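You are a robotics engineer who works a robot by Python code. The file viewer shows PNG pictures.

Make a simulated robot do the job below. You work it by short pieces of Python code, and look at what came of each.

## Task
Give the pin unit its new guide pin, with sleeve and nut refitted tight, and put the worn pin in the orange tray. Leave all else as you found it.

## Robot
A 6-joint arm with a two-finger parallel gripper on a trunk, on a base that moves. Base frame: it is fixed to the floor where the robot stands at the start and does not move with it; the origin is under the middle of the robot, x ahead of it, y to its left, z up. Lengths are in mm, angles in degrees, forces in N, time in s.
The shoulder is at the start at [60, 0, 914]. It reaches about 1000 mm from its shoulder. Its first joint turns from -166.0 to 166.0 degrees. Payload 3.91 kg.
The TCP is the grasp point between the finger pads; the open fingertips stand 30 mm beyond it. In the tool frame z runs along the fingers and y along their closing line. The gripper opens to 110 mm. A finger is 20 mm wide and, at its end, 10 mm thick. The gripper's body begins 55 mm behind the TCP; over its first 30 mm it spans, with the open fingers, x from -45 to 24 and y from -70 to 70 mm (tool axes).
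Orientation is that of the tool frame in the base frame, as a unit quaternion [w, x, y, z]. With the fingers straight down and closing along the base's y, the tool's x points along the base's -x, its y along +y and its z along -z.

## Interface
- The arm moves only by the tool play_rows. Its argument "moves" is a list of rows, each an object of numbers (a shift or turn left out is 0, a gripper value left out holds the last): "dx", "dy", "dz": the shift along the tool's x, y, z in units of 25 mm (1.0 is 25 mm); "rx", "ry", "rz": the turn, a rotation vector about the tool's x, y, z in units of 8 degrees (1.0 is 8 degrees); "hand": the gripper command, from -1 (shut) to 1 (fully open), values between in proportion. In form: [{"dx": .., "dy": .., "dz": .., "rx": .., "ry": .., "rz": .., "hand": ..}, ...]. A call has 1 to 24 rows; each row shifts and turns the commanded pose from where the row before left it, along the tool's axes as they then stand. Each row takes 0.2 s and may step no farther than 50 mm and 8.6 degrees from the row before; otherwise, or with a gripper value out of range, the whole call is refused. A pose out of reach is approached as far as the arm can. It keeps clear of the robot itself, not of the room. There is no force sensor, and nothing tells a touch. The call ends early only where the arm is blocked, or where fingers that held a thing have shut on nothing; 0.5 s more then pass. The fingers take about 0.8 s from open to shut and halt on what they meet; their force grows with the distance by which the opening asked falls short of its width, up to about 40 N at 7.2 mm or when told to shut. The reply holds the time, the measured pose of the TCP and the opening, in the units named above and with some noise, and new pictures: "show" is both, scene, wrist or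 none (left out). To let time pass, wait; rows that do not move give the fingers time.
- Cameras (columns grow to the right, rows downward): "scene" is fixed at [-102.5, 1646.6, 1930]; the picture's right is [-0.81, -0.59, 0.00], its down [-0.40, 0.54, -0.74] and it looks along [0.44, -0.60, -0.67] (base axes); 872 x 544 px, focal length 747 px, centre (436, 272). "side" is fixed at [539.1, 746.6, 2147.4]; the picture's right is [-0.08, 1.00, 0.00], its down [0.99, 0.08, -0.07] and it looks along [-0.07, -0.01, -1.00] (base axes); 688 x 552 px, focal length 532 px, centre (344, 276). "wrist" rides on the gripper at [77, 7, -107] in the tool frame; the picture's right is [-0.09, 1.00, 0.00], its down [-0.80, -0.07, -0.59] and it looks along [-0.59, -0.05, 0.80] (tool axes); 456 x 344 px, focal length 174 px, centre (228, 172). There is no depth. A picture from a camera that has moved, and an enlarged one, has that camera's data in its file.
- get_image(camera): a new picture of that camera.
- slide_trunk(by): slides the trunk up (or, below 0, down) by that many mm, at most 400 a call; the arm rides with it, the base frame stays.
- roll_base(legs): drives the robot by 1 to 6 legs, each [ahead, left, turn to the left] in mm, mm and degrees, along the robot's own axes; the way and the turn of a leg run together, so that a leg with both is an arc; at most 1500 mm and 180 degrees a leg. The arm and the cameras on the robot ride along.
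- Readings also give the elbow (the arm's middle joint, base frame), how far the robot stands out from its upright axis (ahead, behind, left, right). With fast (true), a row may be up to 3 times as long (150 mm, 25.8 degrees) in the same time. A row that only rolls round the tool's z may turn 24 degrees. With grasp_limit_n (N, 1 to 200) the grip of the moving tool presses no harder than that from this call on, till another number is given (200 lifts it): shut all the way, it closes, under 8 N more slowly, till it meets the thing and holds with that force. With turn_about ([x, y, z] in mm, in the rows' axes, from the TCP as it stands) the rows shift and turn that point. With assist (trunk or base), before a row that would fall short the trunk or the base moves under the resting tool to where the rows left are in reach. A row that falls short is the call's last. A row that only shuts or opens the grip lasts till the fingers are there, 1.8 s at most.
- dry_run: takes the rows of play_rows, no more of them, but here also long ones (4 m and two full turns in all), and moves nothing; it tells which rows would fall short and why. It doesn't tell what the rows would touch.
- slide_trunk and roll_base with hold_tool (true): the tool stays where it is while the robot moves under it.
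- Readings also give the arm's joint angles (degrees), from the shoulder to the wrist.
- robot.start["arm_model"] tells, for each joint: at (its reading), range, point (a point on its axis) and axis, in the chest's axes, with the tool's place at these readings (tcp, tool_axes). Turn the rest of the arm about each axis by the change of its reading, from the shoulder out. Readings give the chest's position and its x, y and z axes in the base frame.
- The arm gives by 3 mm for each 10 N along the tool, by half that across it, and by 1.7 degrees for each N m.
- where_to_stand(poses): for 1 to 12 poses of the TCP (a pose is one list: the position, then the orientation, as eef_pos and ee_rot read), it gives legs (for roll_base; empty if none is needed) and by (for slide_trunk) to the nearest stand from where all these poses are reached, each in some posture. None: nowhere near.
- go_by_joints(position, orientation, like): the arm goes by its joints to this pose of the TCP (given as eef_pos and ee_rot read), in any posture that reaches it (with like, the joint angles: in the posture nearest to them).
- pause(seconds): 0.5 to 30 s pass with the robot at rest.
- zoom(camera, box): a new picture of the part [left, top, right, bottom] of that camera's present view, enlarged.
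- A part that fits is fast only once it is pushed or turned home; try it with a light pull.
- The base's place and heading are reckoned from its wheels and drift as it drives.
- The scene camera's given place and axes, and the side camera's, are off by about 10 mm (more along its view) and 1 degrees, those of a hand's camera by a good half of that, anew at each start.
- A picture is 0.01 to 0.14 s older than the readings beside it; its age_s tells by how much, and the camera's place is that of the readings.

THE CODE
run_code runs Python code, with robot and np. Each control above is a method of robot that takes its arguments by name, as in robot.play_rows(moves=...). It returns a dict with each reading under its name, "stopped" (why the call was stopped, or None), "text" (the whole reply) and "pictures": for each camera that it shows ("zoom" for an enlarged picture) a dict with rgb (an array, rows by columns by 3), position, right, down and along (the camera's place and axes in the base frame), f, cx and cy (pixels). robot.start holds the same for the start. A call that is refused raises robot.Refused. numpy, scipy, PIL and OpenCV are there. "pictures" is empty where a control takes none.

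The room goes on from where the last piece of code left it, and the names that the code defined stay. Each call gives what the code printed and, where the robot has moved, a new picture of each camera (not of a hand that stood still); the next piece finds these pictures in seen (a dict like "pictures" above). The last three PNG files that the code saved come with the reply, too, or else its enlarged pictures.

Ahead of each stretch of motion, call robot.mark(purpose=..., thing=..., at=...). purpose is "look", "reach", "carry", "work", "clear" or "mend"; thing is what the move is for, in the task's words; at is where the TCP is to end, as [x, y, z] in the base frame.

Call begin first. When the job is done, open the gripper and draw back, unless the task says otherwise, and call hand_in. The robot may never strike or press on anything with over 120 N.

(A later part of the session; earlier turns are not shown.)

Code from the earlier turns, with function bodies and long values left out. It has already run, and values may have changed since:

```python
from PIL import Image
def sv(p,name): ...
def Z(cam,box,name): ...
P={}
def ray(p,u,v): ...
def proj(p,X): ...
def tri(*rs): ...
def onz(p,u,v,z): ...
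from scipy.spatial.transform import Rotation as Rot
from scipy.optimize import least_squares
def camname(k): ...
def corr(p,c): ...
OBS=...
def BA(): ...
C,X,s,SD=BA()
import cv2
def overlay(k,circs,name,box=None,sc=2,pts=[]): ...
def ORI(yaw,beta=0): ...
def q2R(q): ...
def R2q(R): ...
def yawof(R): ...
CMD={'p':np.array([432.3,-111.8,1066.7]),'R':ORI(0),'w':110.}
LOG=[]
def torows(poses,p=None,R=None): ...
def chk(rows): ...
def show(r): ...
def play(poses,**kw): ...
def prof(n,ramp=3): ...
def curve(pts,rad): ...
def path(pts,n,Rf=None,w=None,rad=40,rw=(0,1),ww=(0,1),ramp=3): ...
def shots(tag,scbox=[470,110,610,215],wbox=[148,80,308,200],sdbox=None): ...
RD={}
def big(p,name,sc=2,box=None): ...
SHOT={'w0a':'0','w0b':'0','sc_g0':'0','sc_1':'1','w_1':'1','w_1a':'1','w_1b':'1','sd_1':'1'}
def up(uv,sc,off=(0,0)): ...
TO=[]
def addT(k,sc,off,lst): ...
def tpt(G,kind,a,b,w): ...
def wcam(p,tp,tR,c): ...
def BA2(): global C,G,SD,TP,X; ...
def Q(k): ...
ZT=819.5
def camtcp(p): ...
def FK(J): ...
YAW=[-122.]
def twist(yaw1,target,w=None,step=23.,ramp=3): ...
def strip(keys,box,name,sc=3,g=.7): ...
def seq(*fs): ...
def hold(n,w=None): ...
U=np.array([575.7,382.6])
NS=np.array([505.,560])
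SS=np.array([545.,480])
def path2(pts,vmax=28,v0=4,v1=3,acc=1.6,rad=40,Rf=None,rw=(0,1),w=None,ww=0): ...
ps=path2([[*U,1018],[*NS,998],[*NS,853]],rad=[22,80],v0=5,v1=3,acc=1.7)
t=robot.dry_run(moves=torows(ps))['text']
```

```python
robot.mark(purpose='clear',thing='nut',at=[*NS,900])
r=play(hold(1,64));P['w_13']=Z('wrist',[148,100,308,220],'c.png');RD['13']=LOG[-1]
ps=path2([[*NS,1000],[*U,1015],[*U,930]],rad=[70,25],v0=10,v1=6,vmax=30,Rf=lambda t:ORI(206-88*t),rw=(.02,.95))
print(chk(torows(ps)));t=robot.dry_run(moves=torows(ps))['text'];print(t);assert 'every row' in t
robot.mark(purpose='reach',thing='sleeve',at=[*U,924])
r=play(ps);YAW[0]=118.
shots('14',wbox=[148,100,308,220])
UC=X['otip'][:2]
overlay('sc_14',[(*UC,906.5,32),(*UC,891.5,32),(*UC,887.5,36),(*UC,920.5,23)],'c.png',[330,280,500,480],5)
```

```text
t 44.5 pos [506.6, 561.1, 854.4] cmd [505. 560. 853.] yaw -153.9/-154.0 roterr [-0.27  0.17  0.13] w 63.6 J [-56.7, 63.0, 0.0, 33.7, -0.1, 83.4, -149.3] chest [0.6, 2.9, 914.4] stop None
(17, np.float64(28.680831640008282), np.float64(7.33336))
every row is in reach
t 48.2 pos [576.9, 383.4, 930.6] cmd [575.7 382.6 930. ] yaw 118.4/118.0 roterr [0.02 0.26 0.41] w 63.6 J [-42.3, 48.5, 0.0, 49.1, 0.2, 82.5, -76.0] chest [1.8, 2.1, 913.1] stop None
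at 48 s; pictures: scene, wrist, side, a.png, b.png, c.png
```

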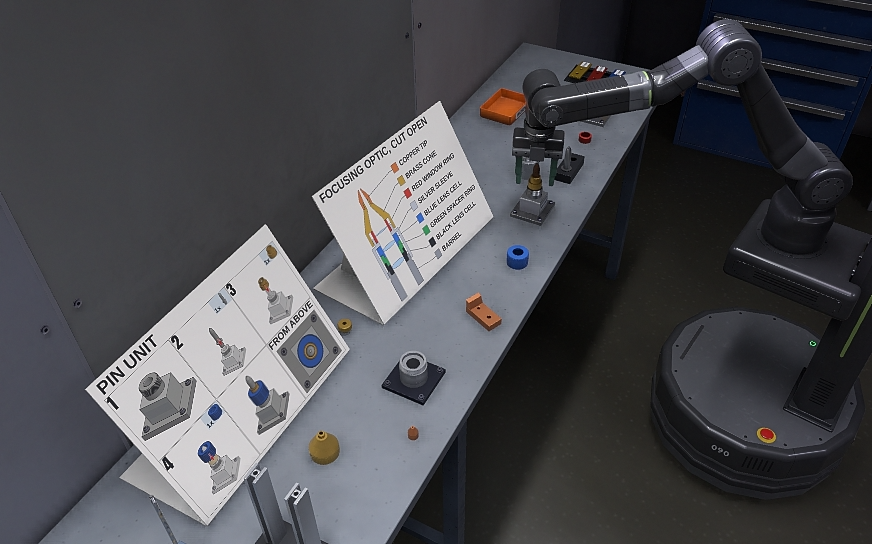

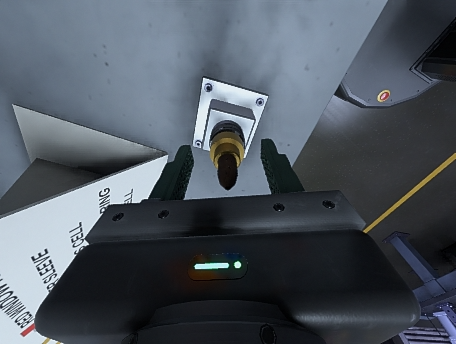

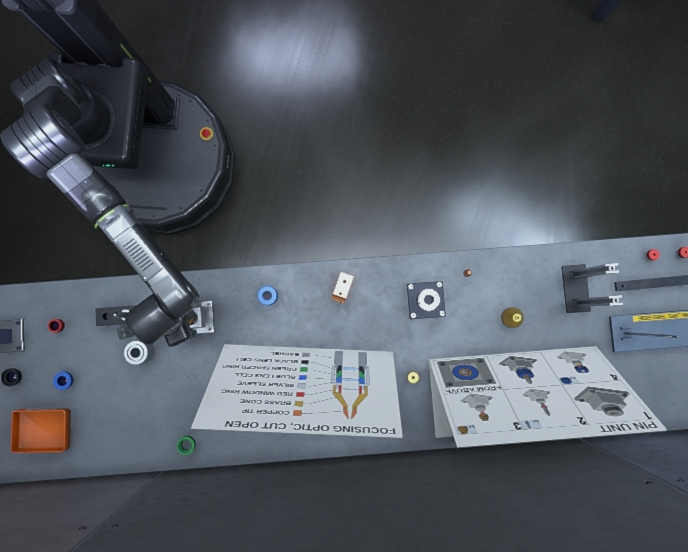

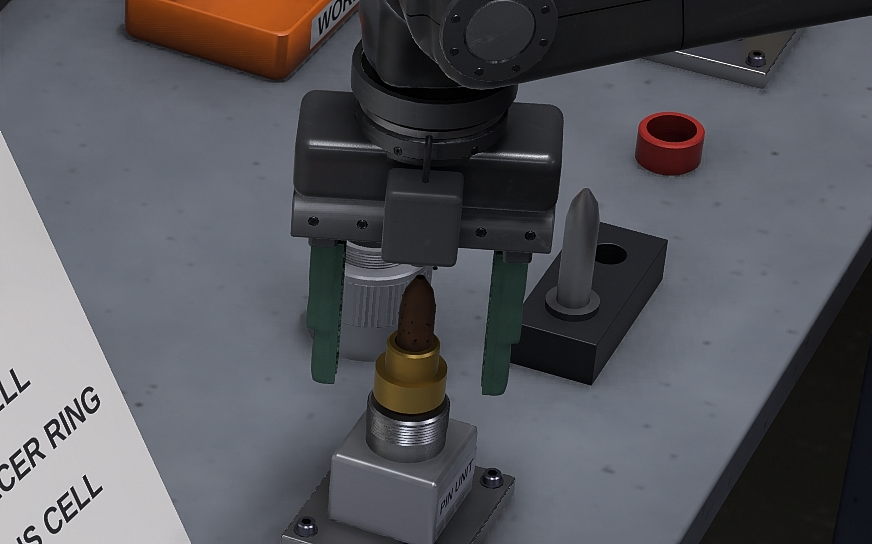

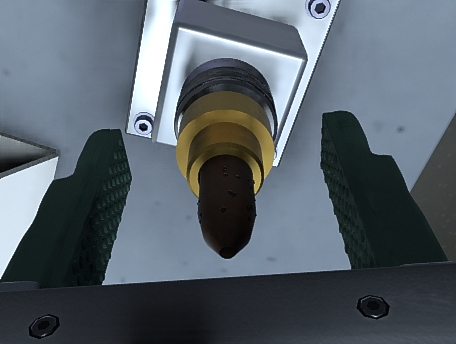

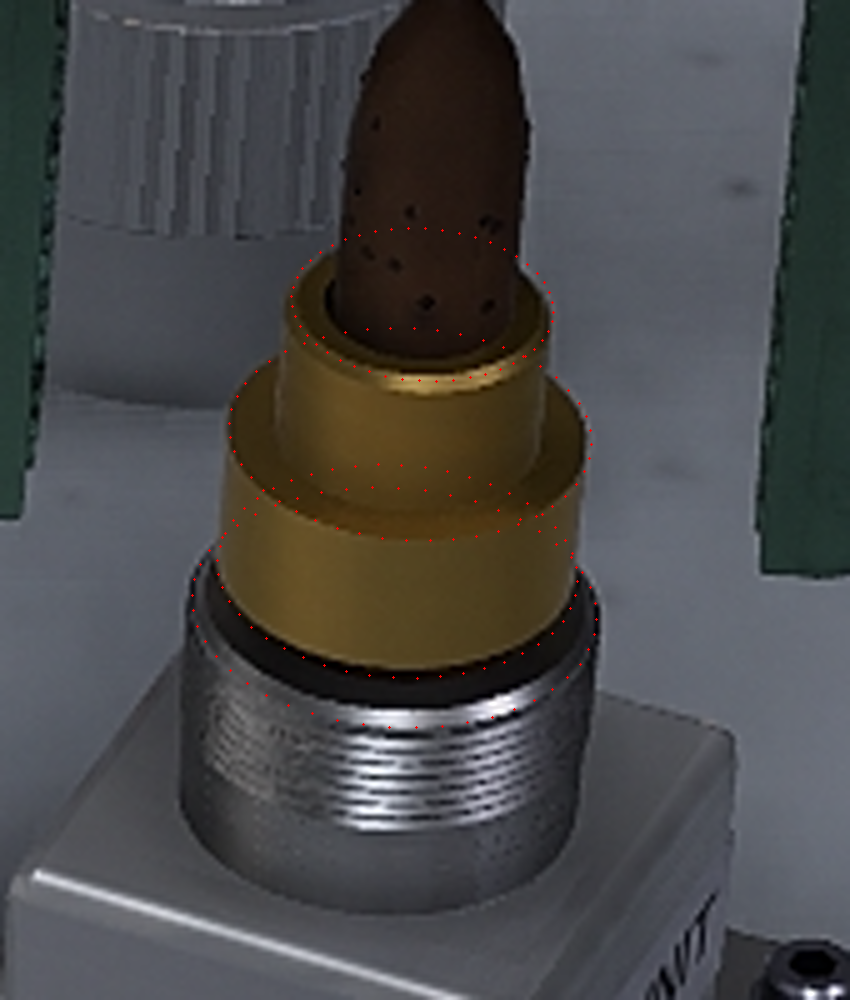

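```python
def darkc(p,uv,rad,it=4,search=2.0):
    g=p['rgb'].astype(float).mean(2);H,W=g.shape;yy,xx=np.mgrid[0:H,0:W]+.5
    if not(rad*2<uv[0]<W-rad*2 and rad*2<uv[1]<H-rad*2): return None,0
    dog=cv2.GaussianBlur(g,(0,0),rad*.9)-cv2.GaussianBlur(g,(0,0),rad*.5)
    m=np.hypot(xx-uv[0],yy-uv[1])<rad*search;i=np.argmax(np.where(m,dog,-1e9));c=np.array([xx.flat[i],yy.flat[i]])
    for _ in range(it):
        d=np.hypot(xx-c[0],yy-c[1]);m=d<rad*1.35;lo=np.percentile(g[d<rad*.6],50);hi=np.percentile(g[(d>rad*1.2)&(d<rad*1.6)],50)
        w=np.clip((hi-g)/(hi-lo+1e-6)*2-.5,0,1)*m
        if w.sum()==0: return None,0
        c=np.array([(w*xx).sum(),(w*yy).sum()])/w.sum()
    return c,hi-lo
def locate(tag,screws,gs=[],box=[158,55,298,161],name='c.png'):
    rd=RD[tag][1];tp=np.array(rd['eef_pos']);tR=q2R(rd['ee_rot']);k='w_%sL'%tag
    P[k]=robot.zoom(camera='wrist',box=box)['pictures']['zoom'];ob=[];tiles=[]
    q=wcam(P[k],tp,tR,C['wrist'])
    def tile(p,c):
        t=cv2.getRectSubPix((255*(p['rgb']/255.)**.7).astype('uint8'),(24,24),(float(c[0]-.5),float(c[1]-.5)));t=cv2.resize(t,(144,144),interpolation=cv2.INTER_CUBIC);cv2.drawMarker(t,(72,72),(255,0,0),cv2.MARKER_CROSS,9,1);tiles.append(t)
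    for n in screws:
        uv=proj(q,X[n]);rad=2.0*q['f']/((X[n]-q['position'])@q['along']);c,ct=darkc(P[k],uv,rad,search=1.2)
        if c is not None: ob.append((n,c));tile(P[k],c)
    og=[]
    if gs:
        qs=Q('sc_'+tag)
        for kind,a,b in gs:
            T=tpt(G,kind,a,b,rd['grip_width']);uv=proj(qs,tp+tR.apply(T));g=P['sc_'+tag]['rgb'].astype(float).mean(2)
            dog=cv2.GaussianBlur(g,(0,0),5)-cv2.GaussianBlur(g,(0,0),3);yy,xx=np.mgrid[0:g.shape[0],0:g.shape[1]]+.5
            m=np.hypot(xx-uv[0],yy-uv[1])<7;d=np.where(m,dog,-9);w=np.clip(d-d.max()*.6,0,None);c=np.array([(w*xx).sum(),(w*yy).sum()])/w.sum()
            og.append((T,c,kind,a,b));tile(P['sc_'+tag],c)
    def res(x):
        p_=tp+x[:3];R_=Rot.from_rotvec(np.radians(x[3:]))*tR;q=wcam(P[k],p_,R_,C['wrist']);r=[]
        for n,c in ob: r+=list((proj(q,X[n])-c)/.6)
        for T,c,*_ in og: r+=list((proj(qs,p_+R_.apply(T))-c)/.8)
        return np.r_[r,x[:3]/.8,x[3:]/.15]
    s=least_squares(res,np.zeros(6),loss='soft_l1');TP[tag]=(tp+s.x[:3],Rot.from_rotvec(np.radians(s.x[3:]))*tR)
    for kk in (k,'w_'+tag,'sc_'+tag): SHOT[kk]=tag
    for n,c in ob: OBS[n][k]=tuple(c)
    for T,c,kind,a,b in og: TO.append(('sc_'+tag,kind,a,b,tuple(c),1.))
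    Image.fromarray(np.hstack(tiles)).save(name)
    print('TCP',TP[tag][0],'corr',s.x,'res',s.fun[:-6],'tilt',np.degrees((TP[tag][1]*RD[tag][0]['R'].inv()).as_rotvec()))
    return TP[tag]
tp,tR=locate('14',['s2','s3','s4'],[('ga',-1,1),('ga',-1,-1),('gb',-1,1),('gb',-1,-1)])
print(tR.inv().apply(np.r_[UC,899]-tp))
overlay('w_14',[(*UC,906.3,32),(*UC,892.3,32),(*UC,920,23),(*UC,954.4,4)],'b.png',[130,40,330,280],4)
```

```text
TCP [577.16 382.   931.29] corr [ 0.26 -1.4   0.69 -0.06  0.01 -0.08] res [-0.56  0.18  0.89 -0.14  0.02 -0.14 -0.56 -0.32  0.68  0.53 -0.24 -0.35
  0.67  0.2 ] tilt [-0.04  0.27  0.32]
[-0.64  1.1  32.3 ]
at 48 s; pictures: c.png, b.png
```

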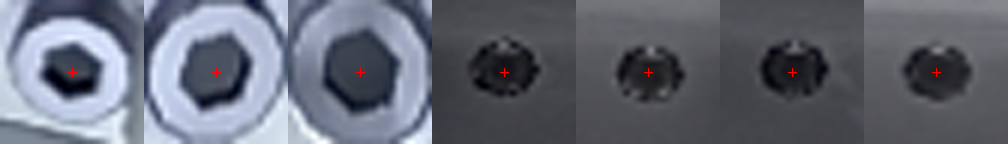

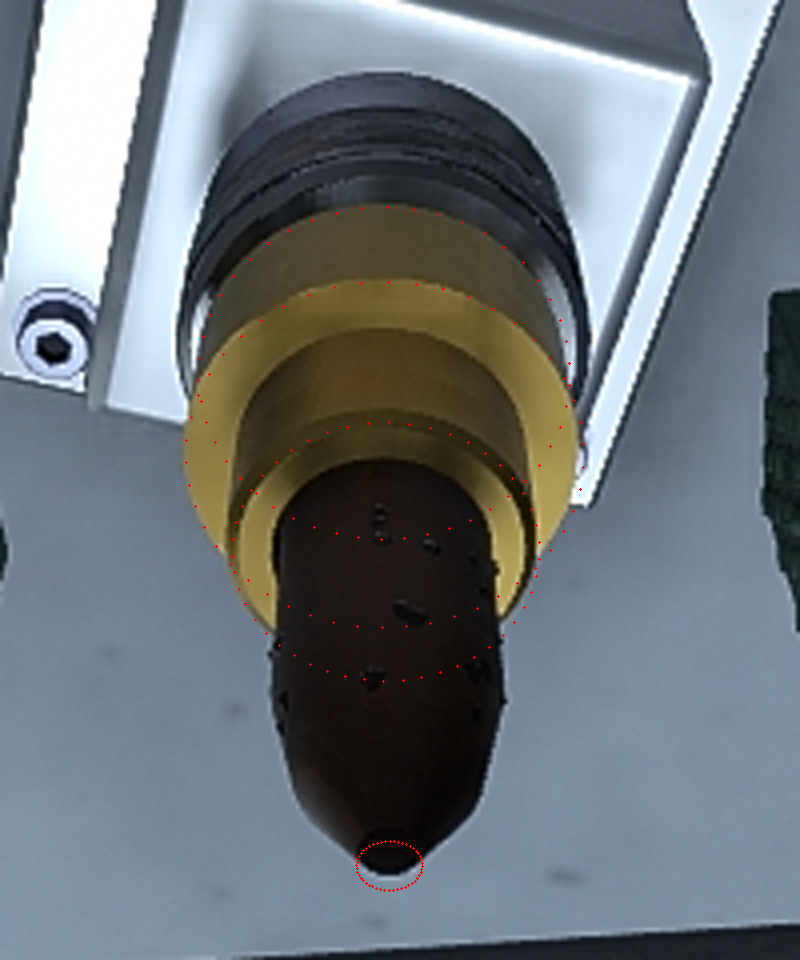

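```python
U2=np.array([574.8,382.4])
r=play(seq(lambda:path([[*U2,923.5]],2,w=44),lambda:hold(1,0)))
shots('15',wbox=[148,100,308,220])
tp,tR=locate('15',['s2','s3','s4'],[('ga',-1,1),('ga',-1,-1),('gb',-1,1),('gb',-1,-1)])
print(tR.inv().apply(np.r_[UC,899]-tp))
```

```text
t 49.8 pos [575.8, 383.6, 924.2] cmd [574.8 382.4 923.5] yaw 118.4/118.0 roterr [-0.04  0.16  0.41] w 30.3 J [-42.4, 48.6, 0.0, 50.2, 0.1, 81.3, -75.9] chest [1.9, 2.0, 913.1] stop None
TCP [576.08 382.32 924.1 ] corr [ 0.28 -1.28 -0.1  -0.06 -0.25 -0.01] res [-0.57 -2.27  4.43  0.27 -5.34  0.34 -0.26 -0.09 -0.03 -0.1  -0.87  0.03
  0.17 -0.16] tilt [-0.1  -0.09  0.39]
[ 0.04  0.46 25.1 ]
at 50 s; pictures: scene, wrist, side, a.png, b.png, c.png
```

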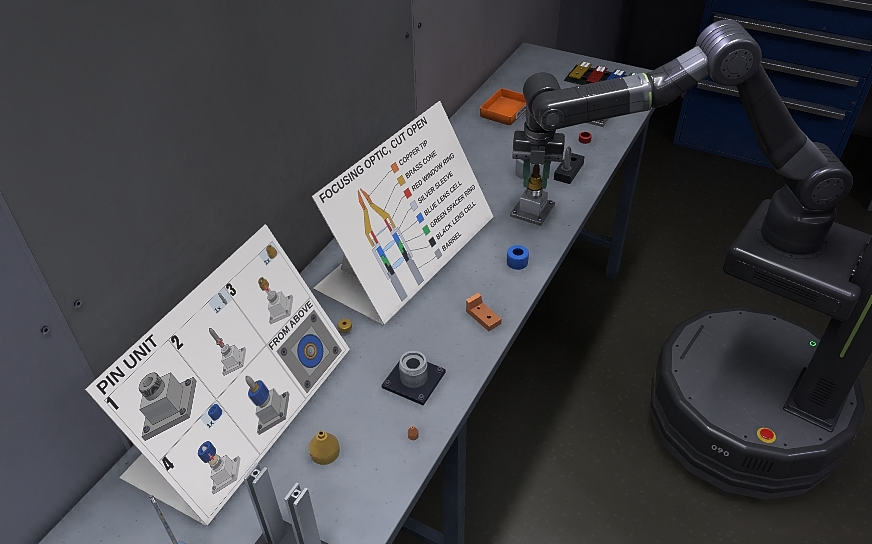

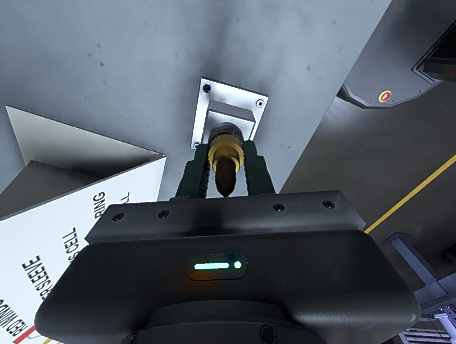

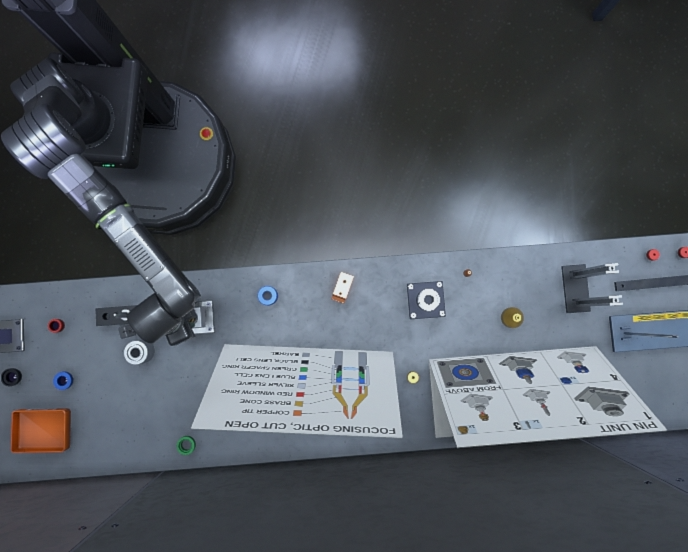

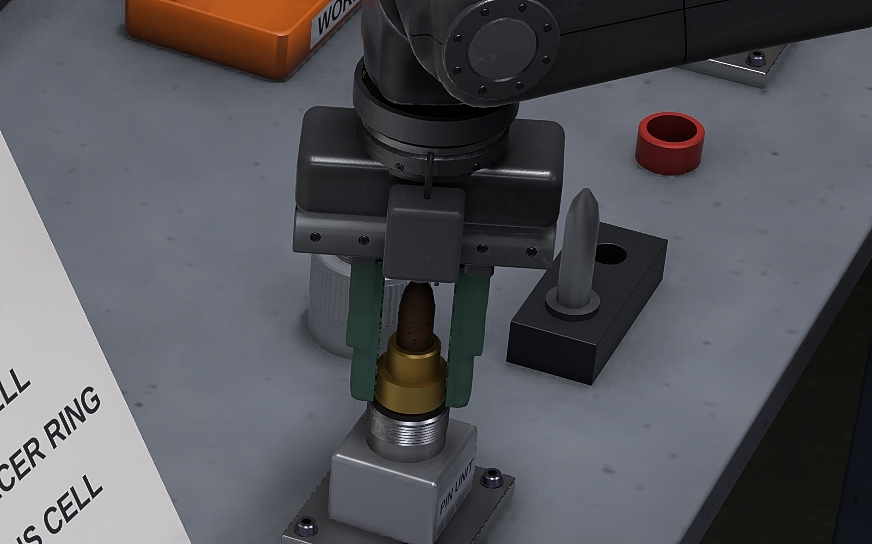

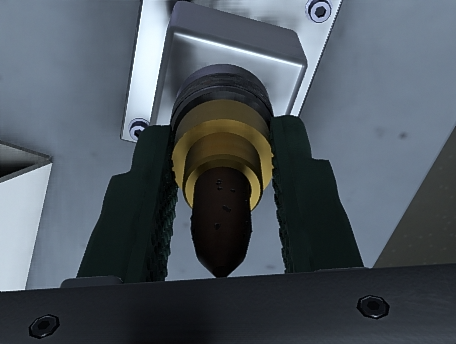

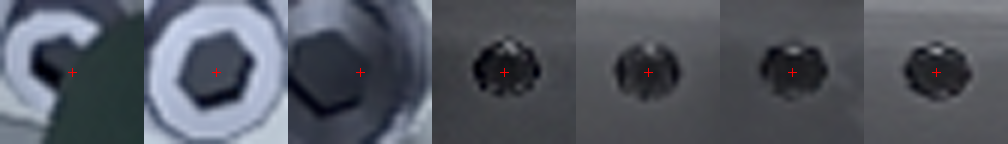

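```python
del OBS['s2']['w_15L'],OBS['s4']['w_15L']
robot.mark(purpose='carry',thing='sleeve',at=[*SS,850.5])
r=play(path2([[*U2,962]],v0=3,v1=6,vmax=10))
shots('16',wbox=[148,100,308,220])
```

```text
t 51.4 pos [576.6, 381.3, 963.3] cmd [574.8 382.4 962. ] yaw 118.4/118.0 roterr [-0.04  0.16  0.41] w 30.3 J [-42.2, 47.0, 0.0, 46.6, 0.1, 86.4, -76.1] chest [1.8, 2.1, 913.1] stop None
at 51 s; pictures: scene, wrist, side, a.png, b.png
```

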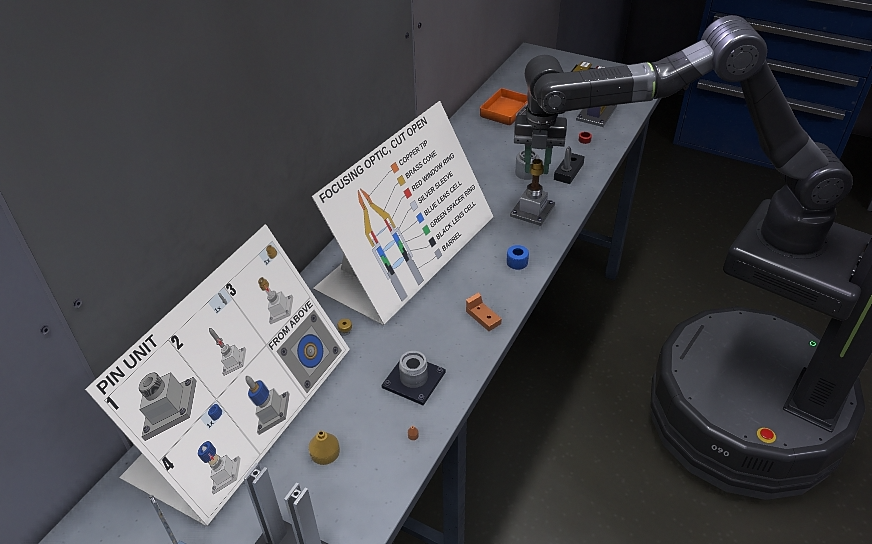

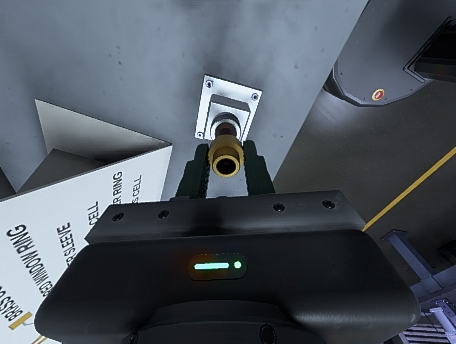

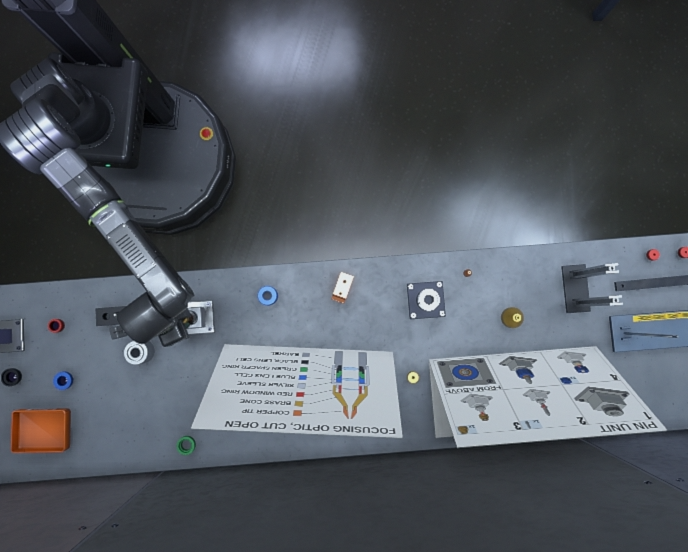

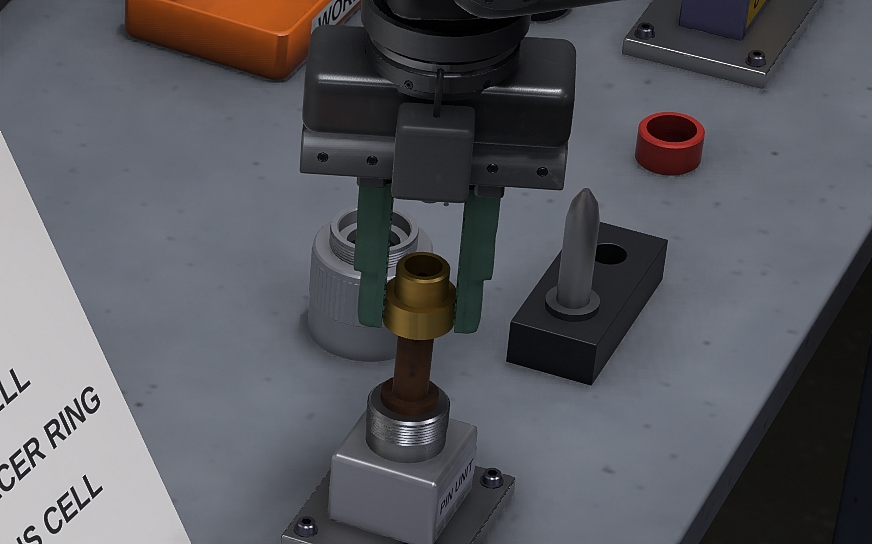

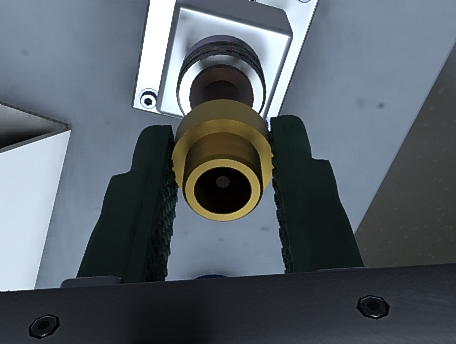

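```python
SS=np.array([522.,478])
ps=path2([[*U2,1012],[*SS,1005],[*SS,850.2]],rad=[20,55],v0=8,v1=2.5,vmax=24,acc=1.7,Rf=lambda t:ORI(118-43*t),rw=(.1,.8))
print(chk(torows(ps)));t=robot.dry_run(moves=torows(ps))['text'];print(t);assert 'every row' in t
for p_,R_,_ in ps: print(p_,round(yawof(R_)),(p_+R_.apply([87,8,-120])))
assert chk(torows(ps))[2]<8.6
r=play(ps);YAW[0]=75.
shots('17',scbox=[460,145,620,295],wbox=[148,100,308,220])
```

```text
(17, np.float64(22.371), np.float64(6.14288))
every row is in reach
[574.8  382.4  969.46] 118 [ 608.58  301.83 1089.46]
[574.8  382.4  982.13] 118 [ 608.58  301.83 1102.13]
[ 573.64  384.5  1003.31] 118 [ 607.42  303.93 1123.31]
[ 564.11  401.76 1010.58] 115 [ 593.52  319.49 1130.58]
[ 553.32  421.3  1009.15] 109 [ 573.76  336.36 1129.15]
[ 542.56  440.77 1006.95] 103 [ 553.8   354.13 1126.95]
[532.54 458.92 998.92] 96 [ 534.44  371.57 1118.92]
[525.34 471.95 982.57] 90 [ 517.88  384.91 1102.57]
[522.31 477.44 961.23] 84 [ 505.58  391.69 1081.23]
[522.   478.   938.88] 78 [ 496.19  394.53 1058.88]
[522.   478.   916.51] 75 [ 491.76  396.04 1036.51]
[522.   478.   894.14] 75 [ 491.76  396.04 1014.14]
[522.   478.   874.68] 75 [491.76 396.04 994.68]
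[522.   478.   863.23] 75 [491.76 396.04 983.23]
[522.   478.   856.49] 75 [491.76 396.04 976.49]
[522.   478.   852.53] 75 [491.76 396.04 972.53]
[522.  478.  850.2] 75 [491.76 396.04 970.2 ]
t 55.0 pos [524.7, 476.6, 853.7] cmd [522.  478.  850.2] yaw 75.2/75.0 roterr [-0.07  0.09  0.21] w 30.3 J [-51.4, 55.3, 0.0, 49.5, 0.0, 75.1, -23.8] chest [1.7, 2.4, 913.1] stop None
at 55 s; pictures: scene, wrist, side, a.png, b.png
```

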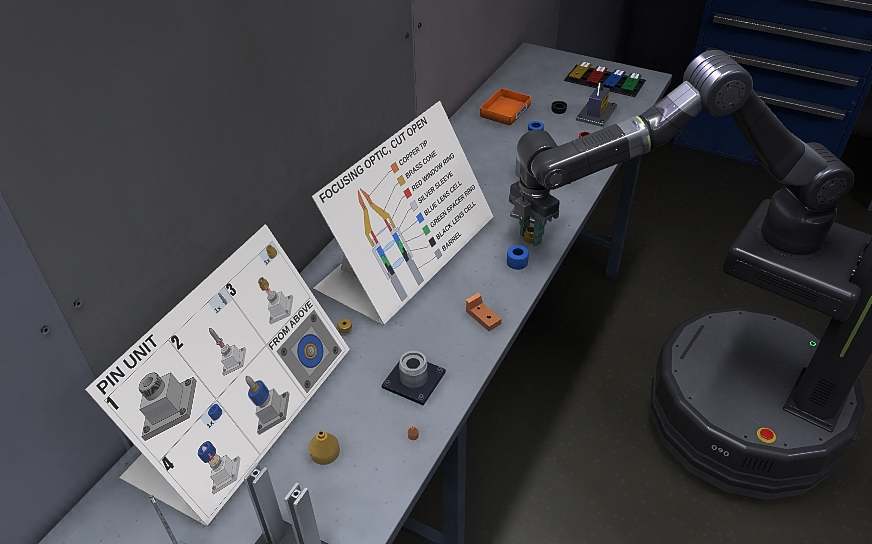

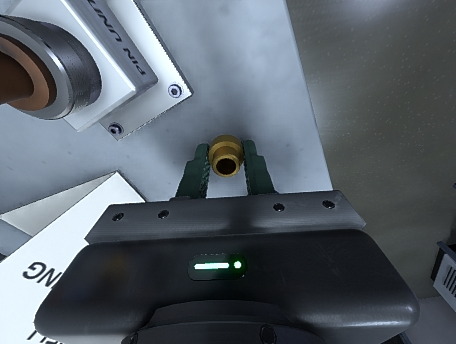

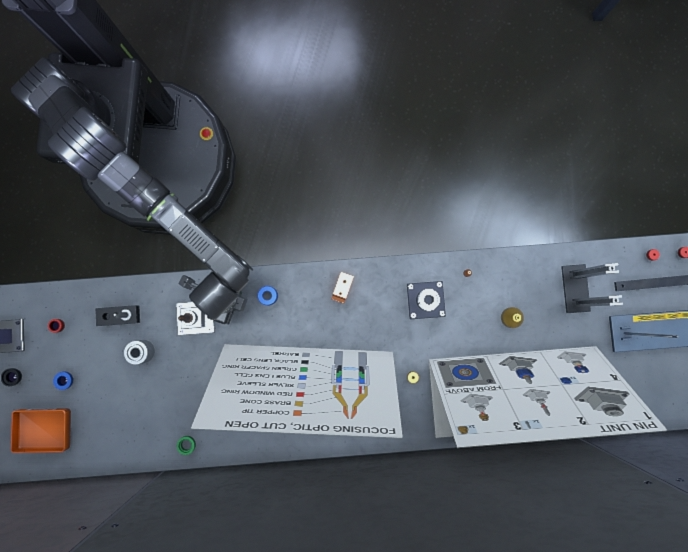

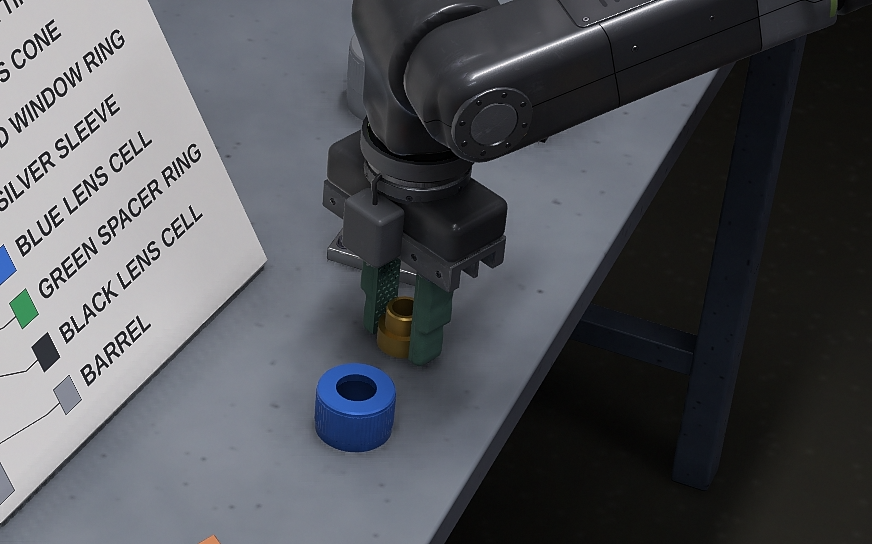

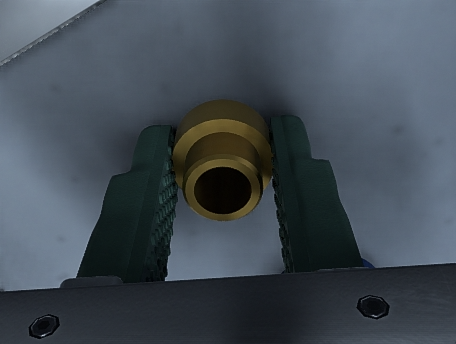

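```python
tp,tR=locate('17',['s1','s2'],[('ga',-1,1),('gb',-1,1),('gb',-1,-1)],box=[60,40,260,190])
print([ (FK(RD[t][1]['joint angles'])[0]-TP[t][0]) for t in ['1','2','3','14','15','17']])
print([ (t,RD[t][1]['chest position'],RD[t][1]['chest axes'][2]) for t in ['11','12','13','14','15','16','17']])
P['sc_17z']=Z('scene',[475,215,571,275],'a.png');P['sd_17z']=Z('side',[230,265,310,329],'b.png')
overlay('sc_17z',[(*tp[:2],ZT,32),(506.3,560,ZT+30,46),(506.3,560,ZT+30,25),(506.3,560,ZT+.5,47)],'a.png',[250,80,650,520],2)
overlay('sd_17z',[(506.3,560,ZT+30,46),(506.3,560,ZT+30,25)],'b.png',[200,150,450,400],3)
```

```text
TCP [523.98 475.88 852.14] corr [-0.72 -0.72 -1.56 -0.05  0.04 -0.07] res [ 0.68 -0.26 -0.59 -0.15 -0.1  -0.06 -0.28  0.26  5.92 -1.5 ] tilt [-0.12  0.13  0.14]
[array([-1.18, -1.47,  1.81]), array([-1.35, -1.03,  1.85]), array([-1.85, -0.25,  1.19]), array([-1.74,  0.36,  2.34]), array([-2.22, -0.36,  1.83]), array([-1.27, -0.01,  2.07])]
[('11', [1.2, 2.7, 913.4], [0.0013, 0.0015, 1.0]), ('12', [0.7, 3.0, 914.4], [0.0011, 0.0023, 1.0]), ('13', [0.6, 2.9, 914.4], [0.001, 0.0022, 1.0]), ('14', [1.8, 2.1, 913.1], [0.0013, 0.0015, 1.0]), ('15', [1.9, 2.0, 913.1], [0.0013, 0.0015, 1.0]), ('16', [1.8, 2.1, 913.1], [0.0013, 0.0015, 1.0]), ('17', [1.7, 2.4, 913.1], [0.0011, 0.0019, 1.0])]
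at 55 s; pictures: c.png, a.png, b.png
```

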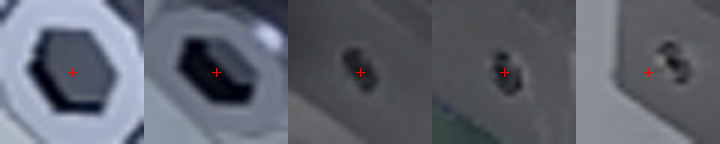

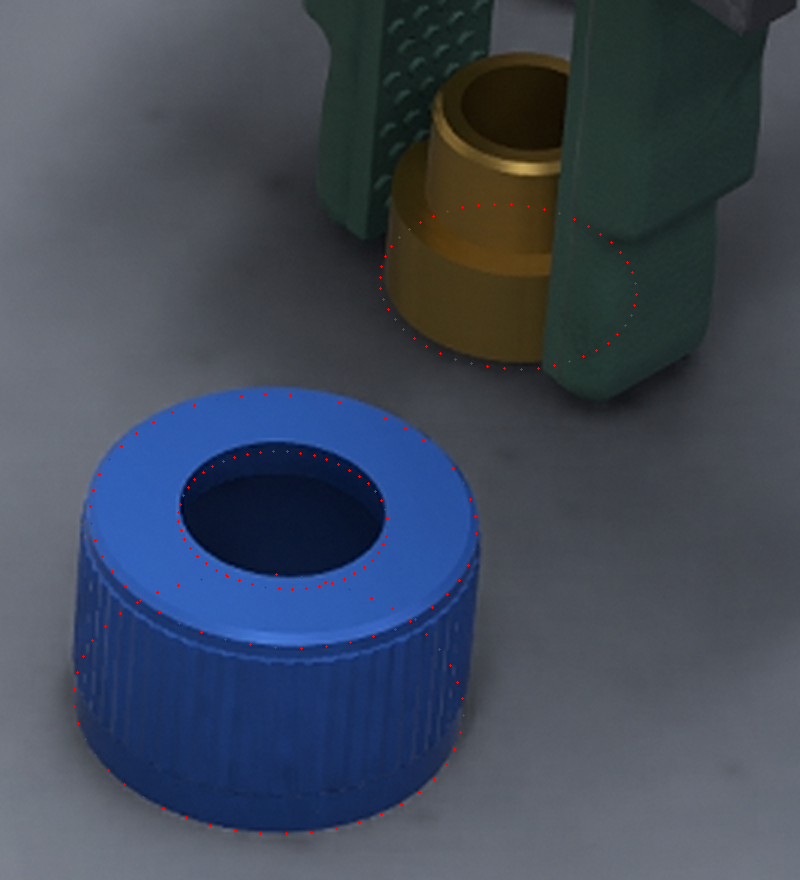

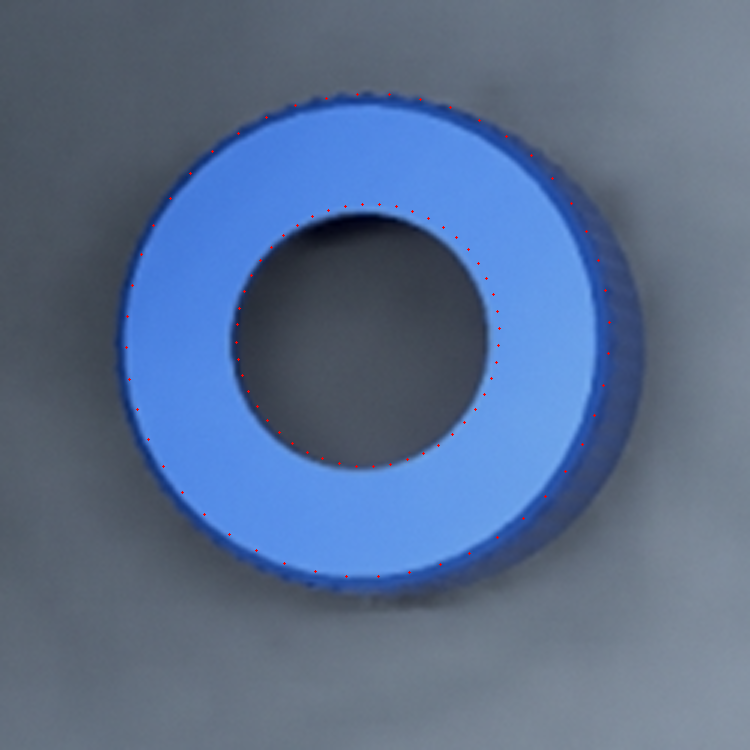

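```python
TO.pop()
robot.mark(purpose='clear',thing='sleeve',at=[*SS,900])
r=play(seq(lambda:path([[*SS,849.3]],1),lambda:hold(1,48)));P['w_18']=Z('wrist',[148,100,308,220],'c.png');RD['18']=LOG[-1]
RW=ORI(95,45);zt=RW.apply([0,0,1]);GW=np.r_[574.5,382.8,917.5]-21*zt;print(GW,zt)
ps=path2([[*SS,965],GW-55*zt,GW],rad=[55,35],v0=8,v1=5,vmax=22,Rf=RW,rw=(.12,.9))
print(chk(torows(ps)));t=robot.dry_run(moves=torows(ps))['text'];print(t);assert 'every row' in t
for p_,R_,_ in ps: print(p_,round(yawof(R_)),(p_+R_.apply([0,0,30])))
assert chk(torows(ps))[2]<8.6
robot.mark(purpose='reach',thing='worn pin',at=list(GW))
r=play(ps)
shots('19',wbox=[148,100,308,220],sdbox=[130,260,270,372])
```

```text
t 55.9 pos [523.8, 477.8, 852.1] cmd [522.  478.  849.3] yaw 75.3/75.0 roterr [-0.07  0.09  0.3 ] w 48.2 J [-51.4, 55.5, 0.0, 49.4, 0.0, 75.1, -23.8] chest [1.7, 2.4, 913.1] stop None
[573.21 397.59 932.35] [ 0.06 -0.7  -0.71]
(13, np.float64(21.451252360002197), np.float64(8.172061318614784))
would fall short: row 8, 9 (row 8: joint 5 at its end (1 is at the shoulder); short by 21.0 mm and 8.0 degrees; the last pose is in reach with the trunk moved by 50.0 mm; with assist the robot looks for a place from which the rows are in reach)
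Traceback (most recent call last):
  File "code33", line 7, in <module>
    print(chk(torows(ps)));t=robot.dry_run(moves=torows(ps))['text'];print(t);assert 'every row' in t
                                                                                     ^^^^^^^^^^^^^^^^
AssertionError
at 56 s; pictures: scene, wrist, side, c.png
```

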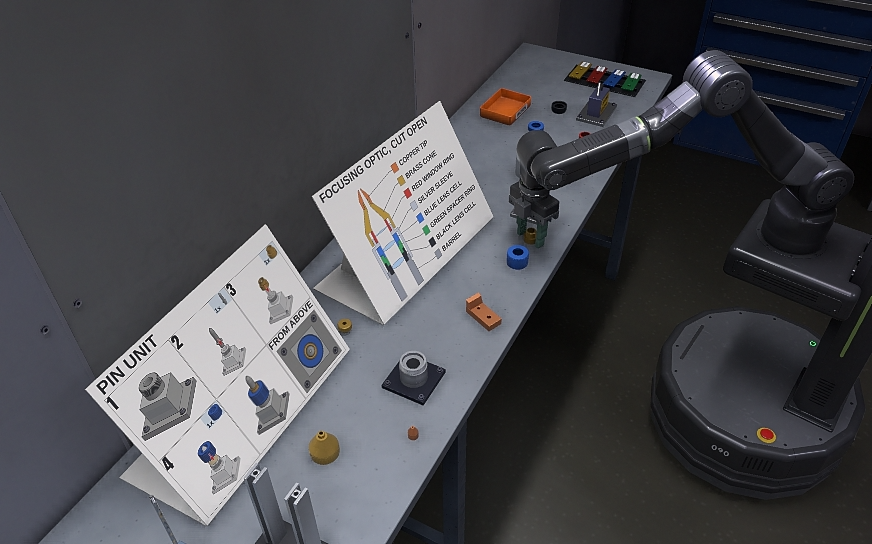

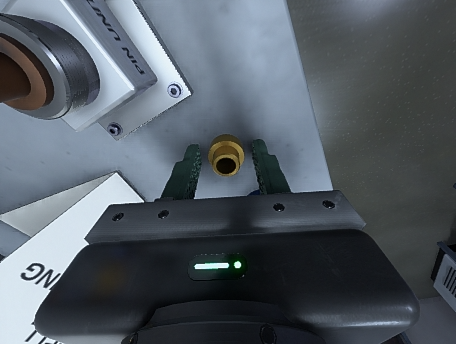

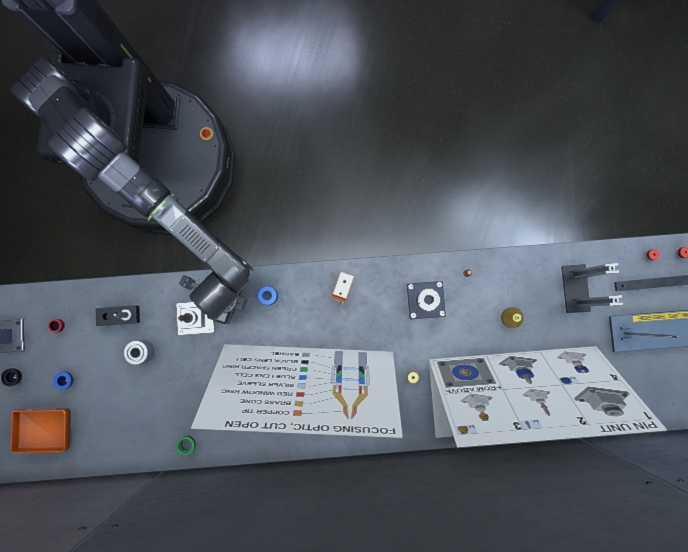

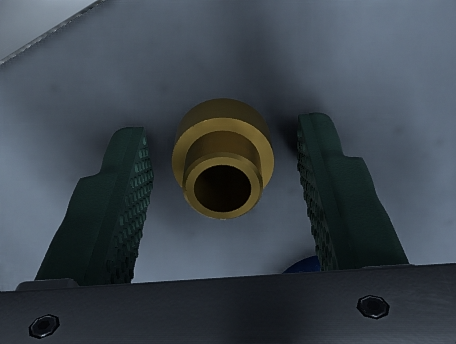

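```python
IDX=[0,1,3,4,5,6]
def IK(p,R,J0):
    def f(x):
        J=np.zeros(7);J[IDX]=x;a,b=FK(J);return np.r_[a-p,200*(b*R.inv()).as_rotvec()]
    s=least_squares(f,np.array(J0,float)[IDX]);J=np.zeros(7);J[IDX]=s.x;return J,np.linalg.norm(s.fun)
J0=r['joint angles']
np.set_printoptions(precision=1,suppress=True)
for yaw in (110,120,130,140,150):
  for b in (35,45):
    R=ORI(yaw,b);zt=R.apply([0,0,1]);g=np.r_[574.5,382.8,917.5]-21*zt
    print(yaw,b,*[ '%s %.0f'%IK(g+d,R,J0) for d in (0*zt,-50*zt,np.array([0,0,50]))])
for yaw in (30,45,55,65):
  for b in (-45,-55):
    R=ORI(yaw,b);zt=R.apply([0,0,1]);g=np.r_[872,36,838]-21*zt
    print(yaw,b,*[ '%s %.0f'%IK(g+d,R,[0,50,0,50,0,40,-30]) for d in (0*zt,np.array([0,0,70]))])
```

```text
110 35 [-51.7  57.7   0.   42.7 -29.5  98.5 -57.8] 0 [-53.7  58.9   0.   33.8 -29.8 106.2 -59.9] 0 [-51.7  56.2   0.   37.7 -30.2 104.2 -61.2] 0
110 45 [-53.4  61.2   0.   41.1 -37.3 103.2 -56.9] 0 [-55.7  63.4   0.   31.1 -37.9 110.9 -60. ] 0 [-53.3  59.5   0.   36.5 -38.4 108.2 -61. ] 0
120 35 [-52.4  54.5   0.   49.4 -32.   90.9 -63.8] 0 [-54.7  54.5   0.   42.7 -31.7  97.8 -65.5] 0 [-52.4  52.7   0.   44.7 -32.2  96.4 -67.3] 0
120 45 [-54.3  57.2   0.   49.5 -40.2  94.3 -61.1] 0 [-57.   57.8   0.   42.5 -39.9 100.9 -63.2] 0 [-54.3  55.2   0.   45.3 -40.7  99.1 -65.2] 0
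130 35 [-52.9  51.3   0.   55.8 -34.2  83.2 -69.8] 0 [-55.4  50.3   0.   50.8 -33.5  89.5 -71.1] 0 [-52.9  49.3   0.   51.3 -34.   88.6 -73.4] 0
130 45 [-54.9  53.4   0.   57.4 -43.2  85.4 -65. ] 0 [-58.   52.8   0.   52.5 -42.3  91.4 -66.6] 0 [-55.   51.1   0.   53.4 -43.1  90.  -69.3] 0
140 35 [-53.1  48.3   0.   61.7 -36.3  75.4 -75.8] 0 [-55.8  46.4   0.   58.3 -35.2  81.3 -76.9] 0 [-53.1  46.    0.   57.4 -35.4  80.8 -79.7] 0
140 45 [-55.2  49.8   0.   64.7 -46.4  76.4 -68.8] 0 [-58.5  48.1   0.   61.6 -44.9  81.9 -70.1] 0 [-55.2  47.2   0.   60.9 -45.5  80.9 -73.5] 0
150 35 [-52.9  45.5   0.   67.2 -38.   67.6 -82. ] 0 [-55.7  42.7   0.   65.  -36.7  73.2 -83. ] 0 [-53.   43.    0.   62.9 -36.5  73.  -86.3] 0
150 45 [-54.9  46.4   0.   71.5 -49.8  67.2 -72.6] 0 [-58.5  43.7   0.   69.9 -47.8  72.5 -73.8] 0 [-55.   43.6   0.   67.8 -47.9  71.7 -77.9] 0
30 -45 [ -0.9  59.9   0.   44.9  33.2  39.  -48.4] 0 [ -1.1  55.8   0.   42.   29.   44.9 -42.7] 0
30 -55 [  1.5  59.1   0.   49.1  52.7  32.6 -67.3] 0 [  0.9  54.3   0.   47.4  45.2  36.4 -58. ] 0
45 -45 [  2.2  63.6   0.   36.2  40.2  53.6 -64. ] 0 [  2.1  59.8   0.   32.9  37.1  59.1 -58.5] 0
45 -55 [  4.8  63.2   0.   40.3  55.2  49.7 -77.2] 0 [  4.5  58.7   0.   38.1  50.9  53.4 -70.1] 0
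55 -45 [  3.7  67.1   0.   28.7  42.2  64.1 -70.9] 0 [  3.6  63.6   0.   24.8  40.1  69.6 -65.5] 0
55 -55 [  6.3  67.    0.   32.3  55.1  61.3 -80.9] 0 [  6.1  62.8   0.   29.8  52.3  65.1 -74.6] 0
65 -45 [  4.7  71.7   0.   19.   43.3  75.3 -75.8] 0 [  4.6  68.7   0.   14.2  42.2  81.  -70.4] 0
65 -55 [  7.3  71.8   0.   22.1  54.6  73.3 -82.9] 0 [  7.2  68.    0.   19.   53.1  77.3 -77.1] 0
at 56 s; pictures: none, as the robot has not moved
```

```python
np.set_printoptions(precision=2,suppress=True)
print([onz(Q('sc_tray'),586,140,z) for z in (900,920,940)],onz(Q('sc_tray'),411,235,838),onz(Q('sc_tray'),310,325,836))
RW=ORI(120,45);zt=RW.apply([0,0,1]);GW=np.r_[574.4,382.8,917]-21*zt;print(GW,zt)
ps=path2([[*SS,960],GW-50*zt,GW],rad=[55,35],v0=8,v1=5,vmax=16,Rf=RW,rw=(.08,.9))
print(chk(torows(ps)));t=robot.dry_run(moves=torows(ps))['text'];print(t);assert 'every row' in t
for p_,R_,_ in ps: print(p_,round(yawof(R_)),(p_+R_.apply([0,0,30])),(p_+R_.apply([87,8,-120])))
assert chk(torows(ps))[2]<8.6
robot.mark(purpose='reach',thing='worn pin',at=list(GW))
r=play(ps)
shots('19',wbox=[148,100,308,220],sdbox=[130,260,270,372])
```

```text
[array([ 676.61, -124.04,  900.  ]), array([661.58, -89.75, 920.  ]), array([646.54, -55.47, 940.  ])] [756.57 -54.41 838.  ] [754.65  73.56 836.  ]
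[566.98 395.66 931.85] [ 0.35 -0.61 -0.71]
(15, np.float64(15.696250000000001), np.float64(6.977688775862678))
every row is in reach
[522.   478.   857.15] 75 [522.   478.   827.15] [491.76 396.04 977.15]
[522.   478.   869.71] 75 [522.   478.   839.71] [491.76 396.04 989.71]
[522.  478.  885.4] 77 [522.2  476.67 855.43] [ 494.35  400.24 1008.77]
[522.  478.  901.1] 82 [522.77 474.06 871.37] [ 498.92  409.37 1030.67]
[522.18 477.66 916.79] 86 [523.72 471.2  887.53] [ 502.82  419.02 1051.76]
[523.13 475.86 932.34] 91 [525.64 467.   903.78] [ 506.58  427.92 1071.84]
[525.43 471.5  947.19] 96 [529.1  460.41 919.56] [ 510.73  434.81 1090.27]
[530.05 462.75 959.15] 100 [535.04 449.6  932.65] [ 516.22  437.7  1104.8 ]
[536.94 449.7  963.87] 105 [543.39 434.73 938.68] [ 522.98  436.5  1111.06]
[544.31 435.93 962.97] 111 [552.36 419.4  939.27] [ 529.23  434.62 1110.63]
[551.42 422.96 957.86] 117 [561.16 405.13 935.79] [ 534.24  433.4  1104.93]
[557.86 411.5  949.34] 120 [568.47 393.12 928.13] [ 539.27  427.7  1095.72]
[562.47 403.47 940.87] 120 [573.07 385.1  919.65] [ 543.87  419.68 1087.24]
[565.24 398.66 935.32] 120 [575.85 380.29 914.1 ] [ 546.65  414.87 1081.69]
[566.98 395.66 931.85] 120 [577.58 377.29 910.64] [ 548.38  411.87 1078.22]
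t 59.4 pos [567.7, 395.9, 935.4] cmd [566.98 395.66 931.85] yaw 120.6/120.0 roterr [-0.    0.39  0.29] w 48.2 J [-54.2, 56.7, 0.0, 49.8, -40.2, 94.2, -61.6] chest [1.6, 2.4, 913.1] stop None
at 59 s; pictures: scene, wrist, side, a.png, b.png, c.png
```

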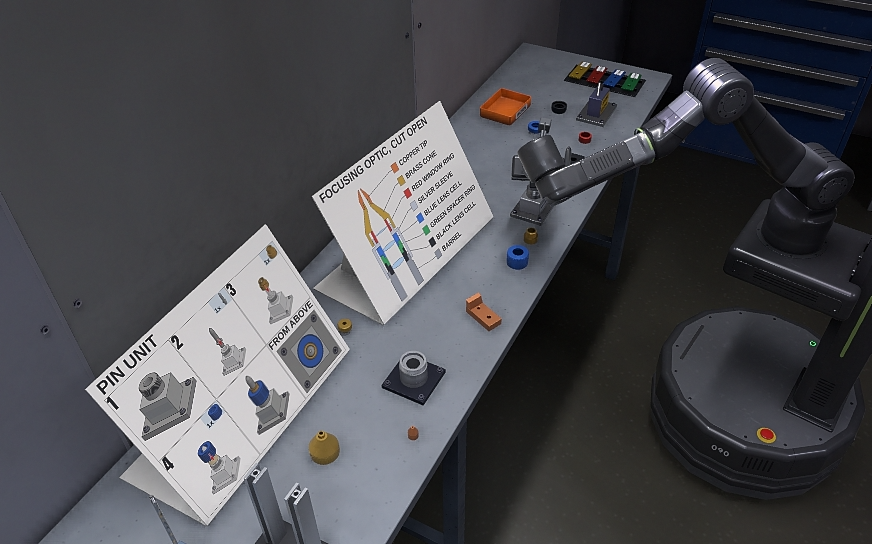

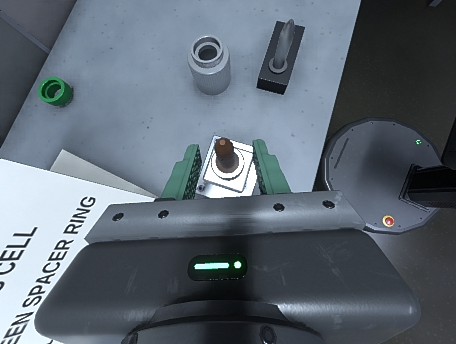

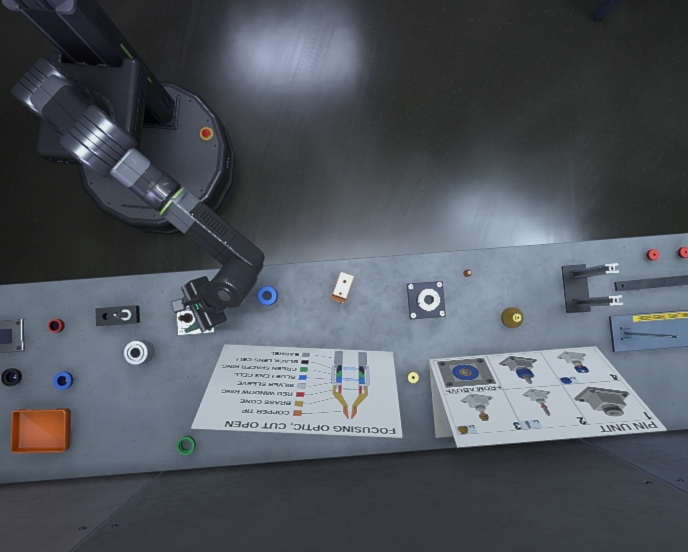

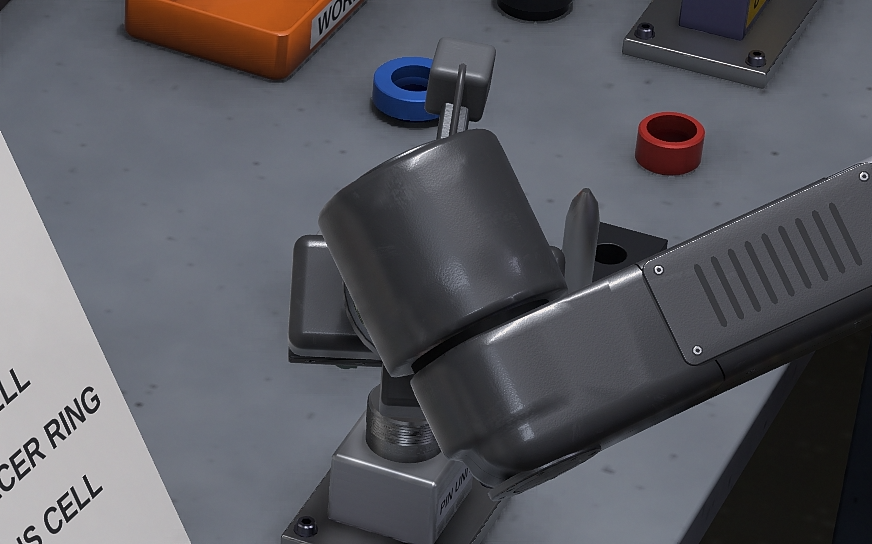

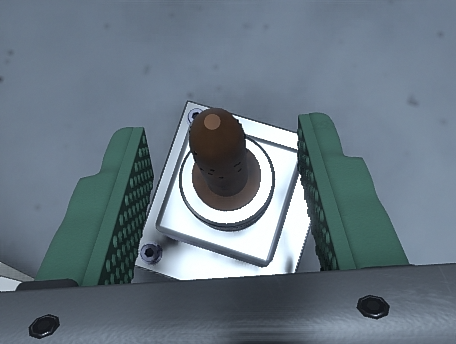

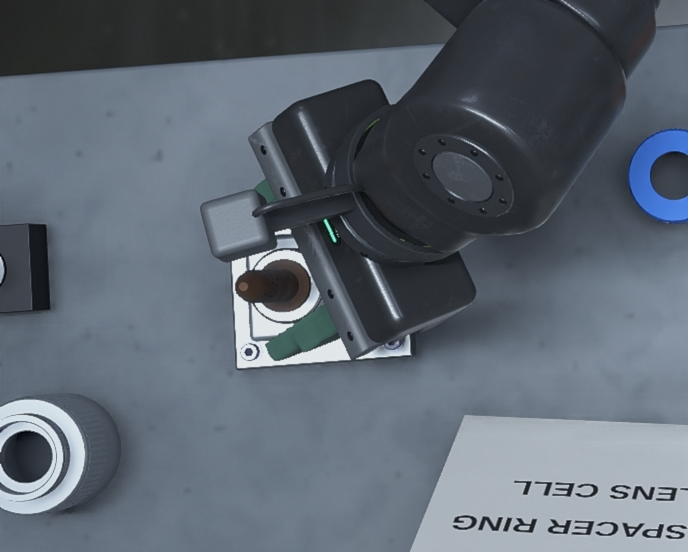

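```python
P['w_19n']=Z('wrist',[222,10,342,100],'a.png');big(P['w_19n'],'a.png',3,[100,0,356,344])
big(P['w_19'],'b.png',4,[110,80,330,290]);big(P['sd_19'],'c.png',4,[220,120,430,380])
```

```text
at 59 s; pictures: a.png, b.png, c.png
```

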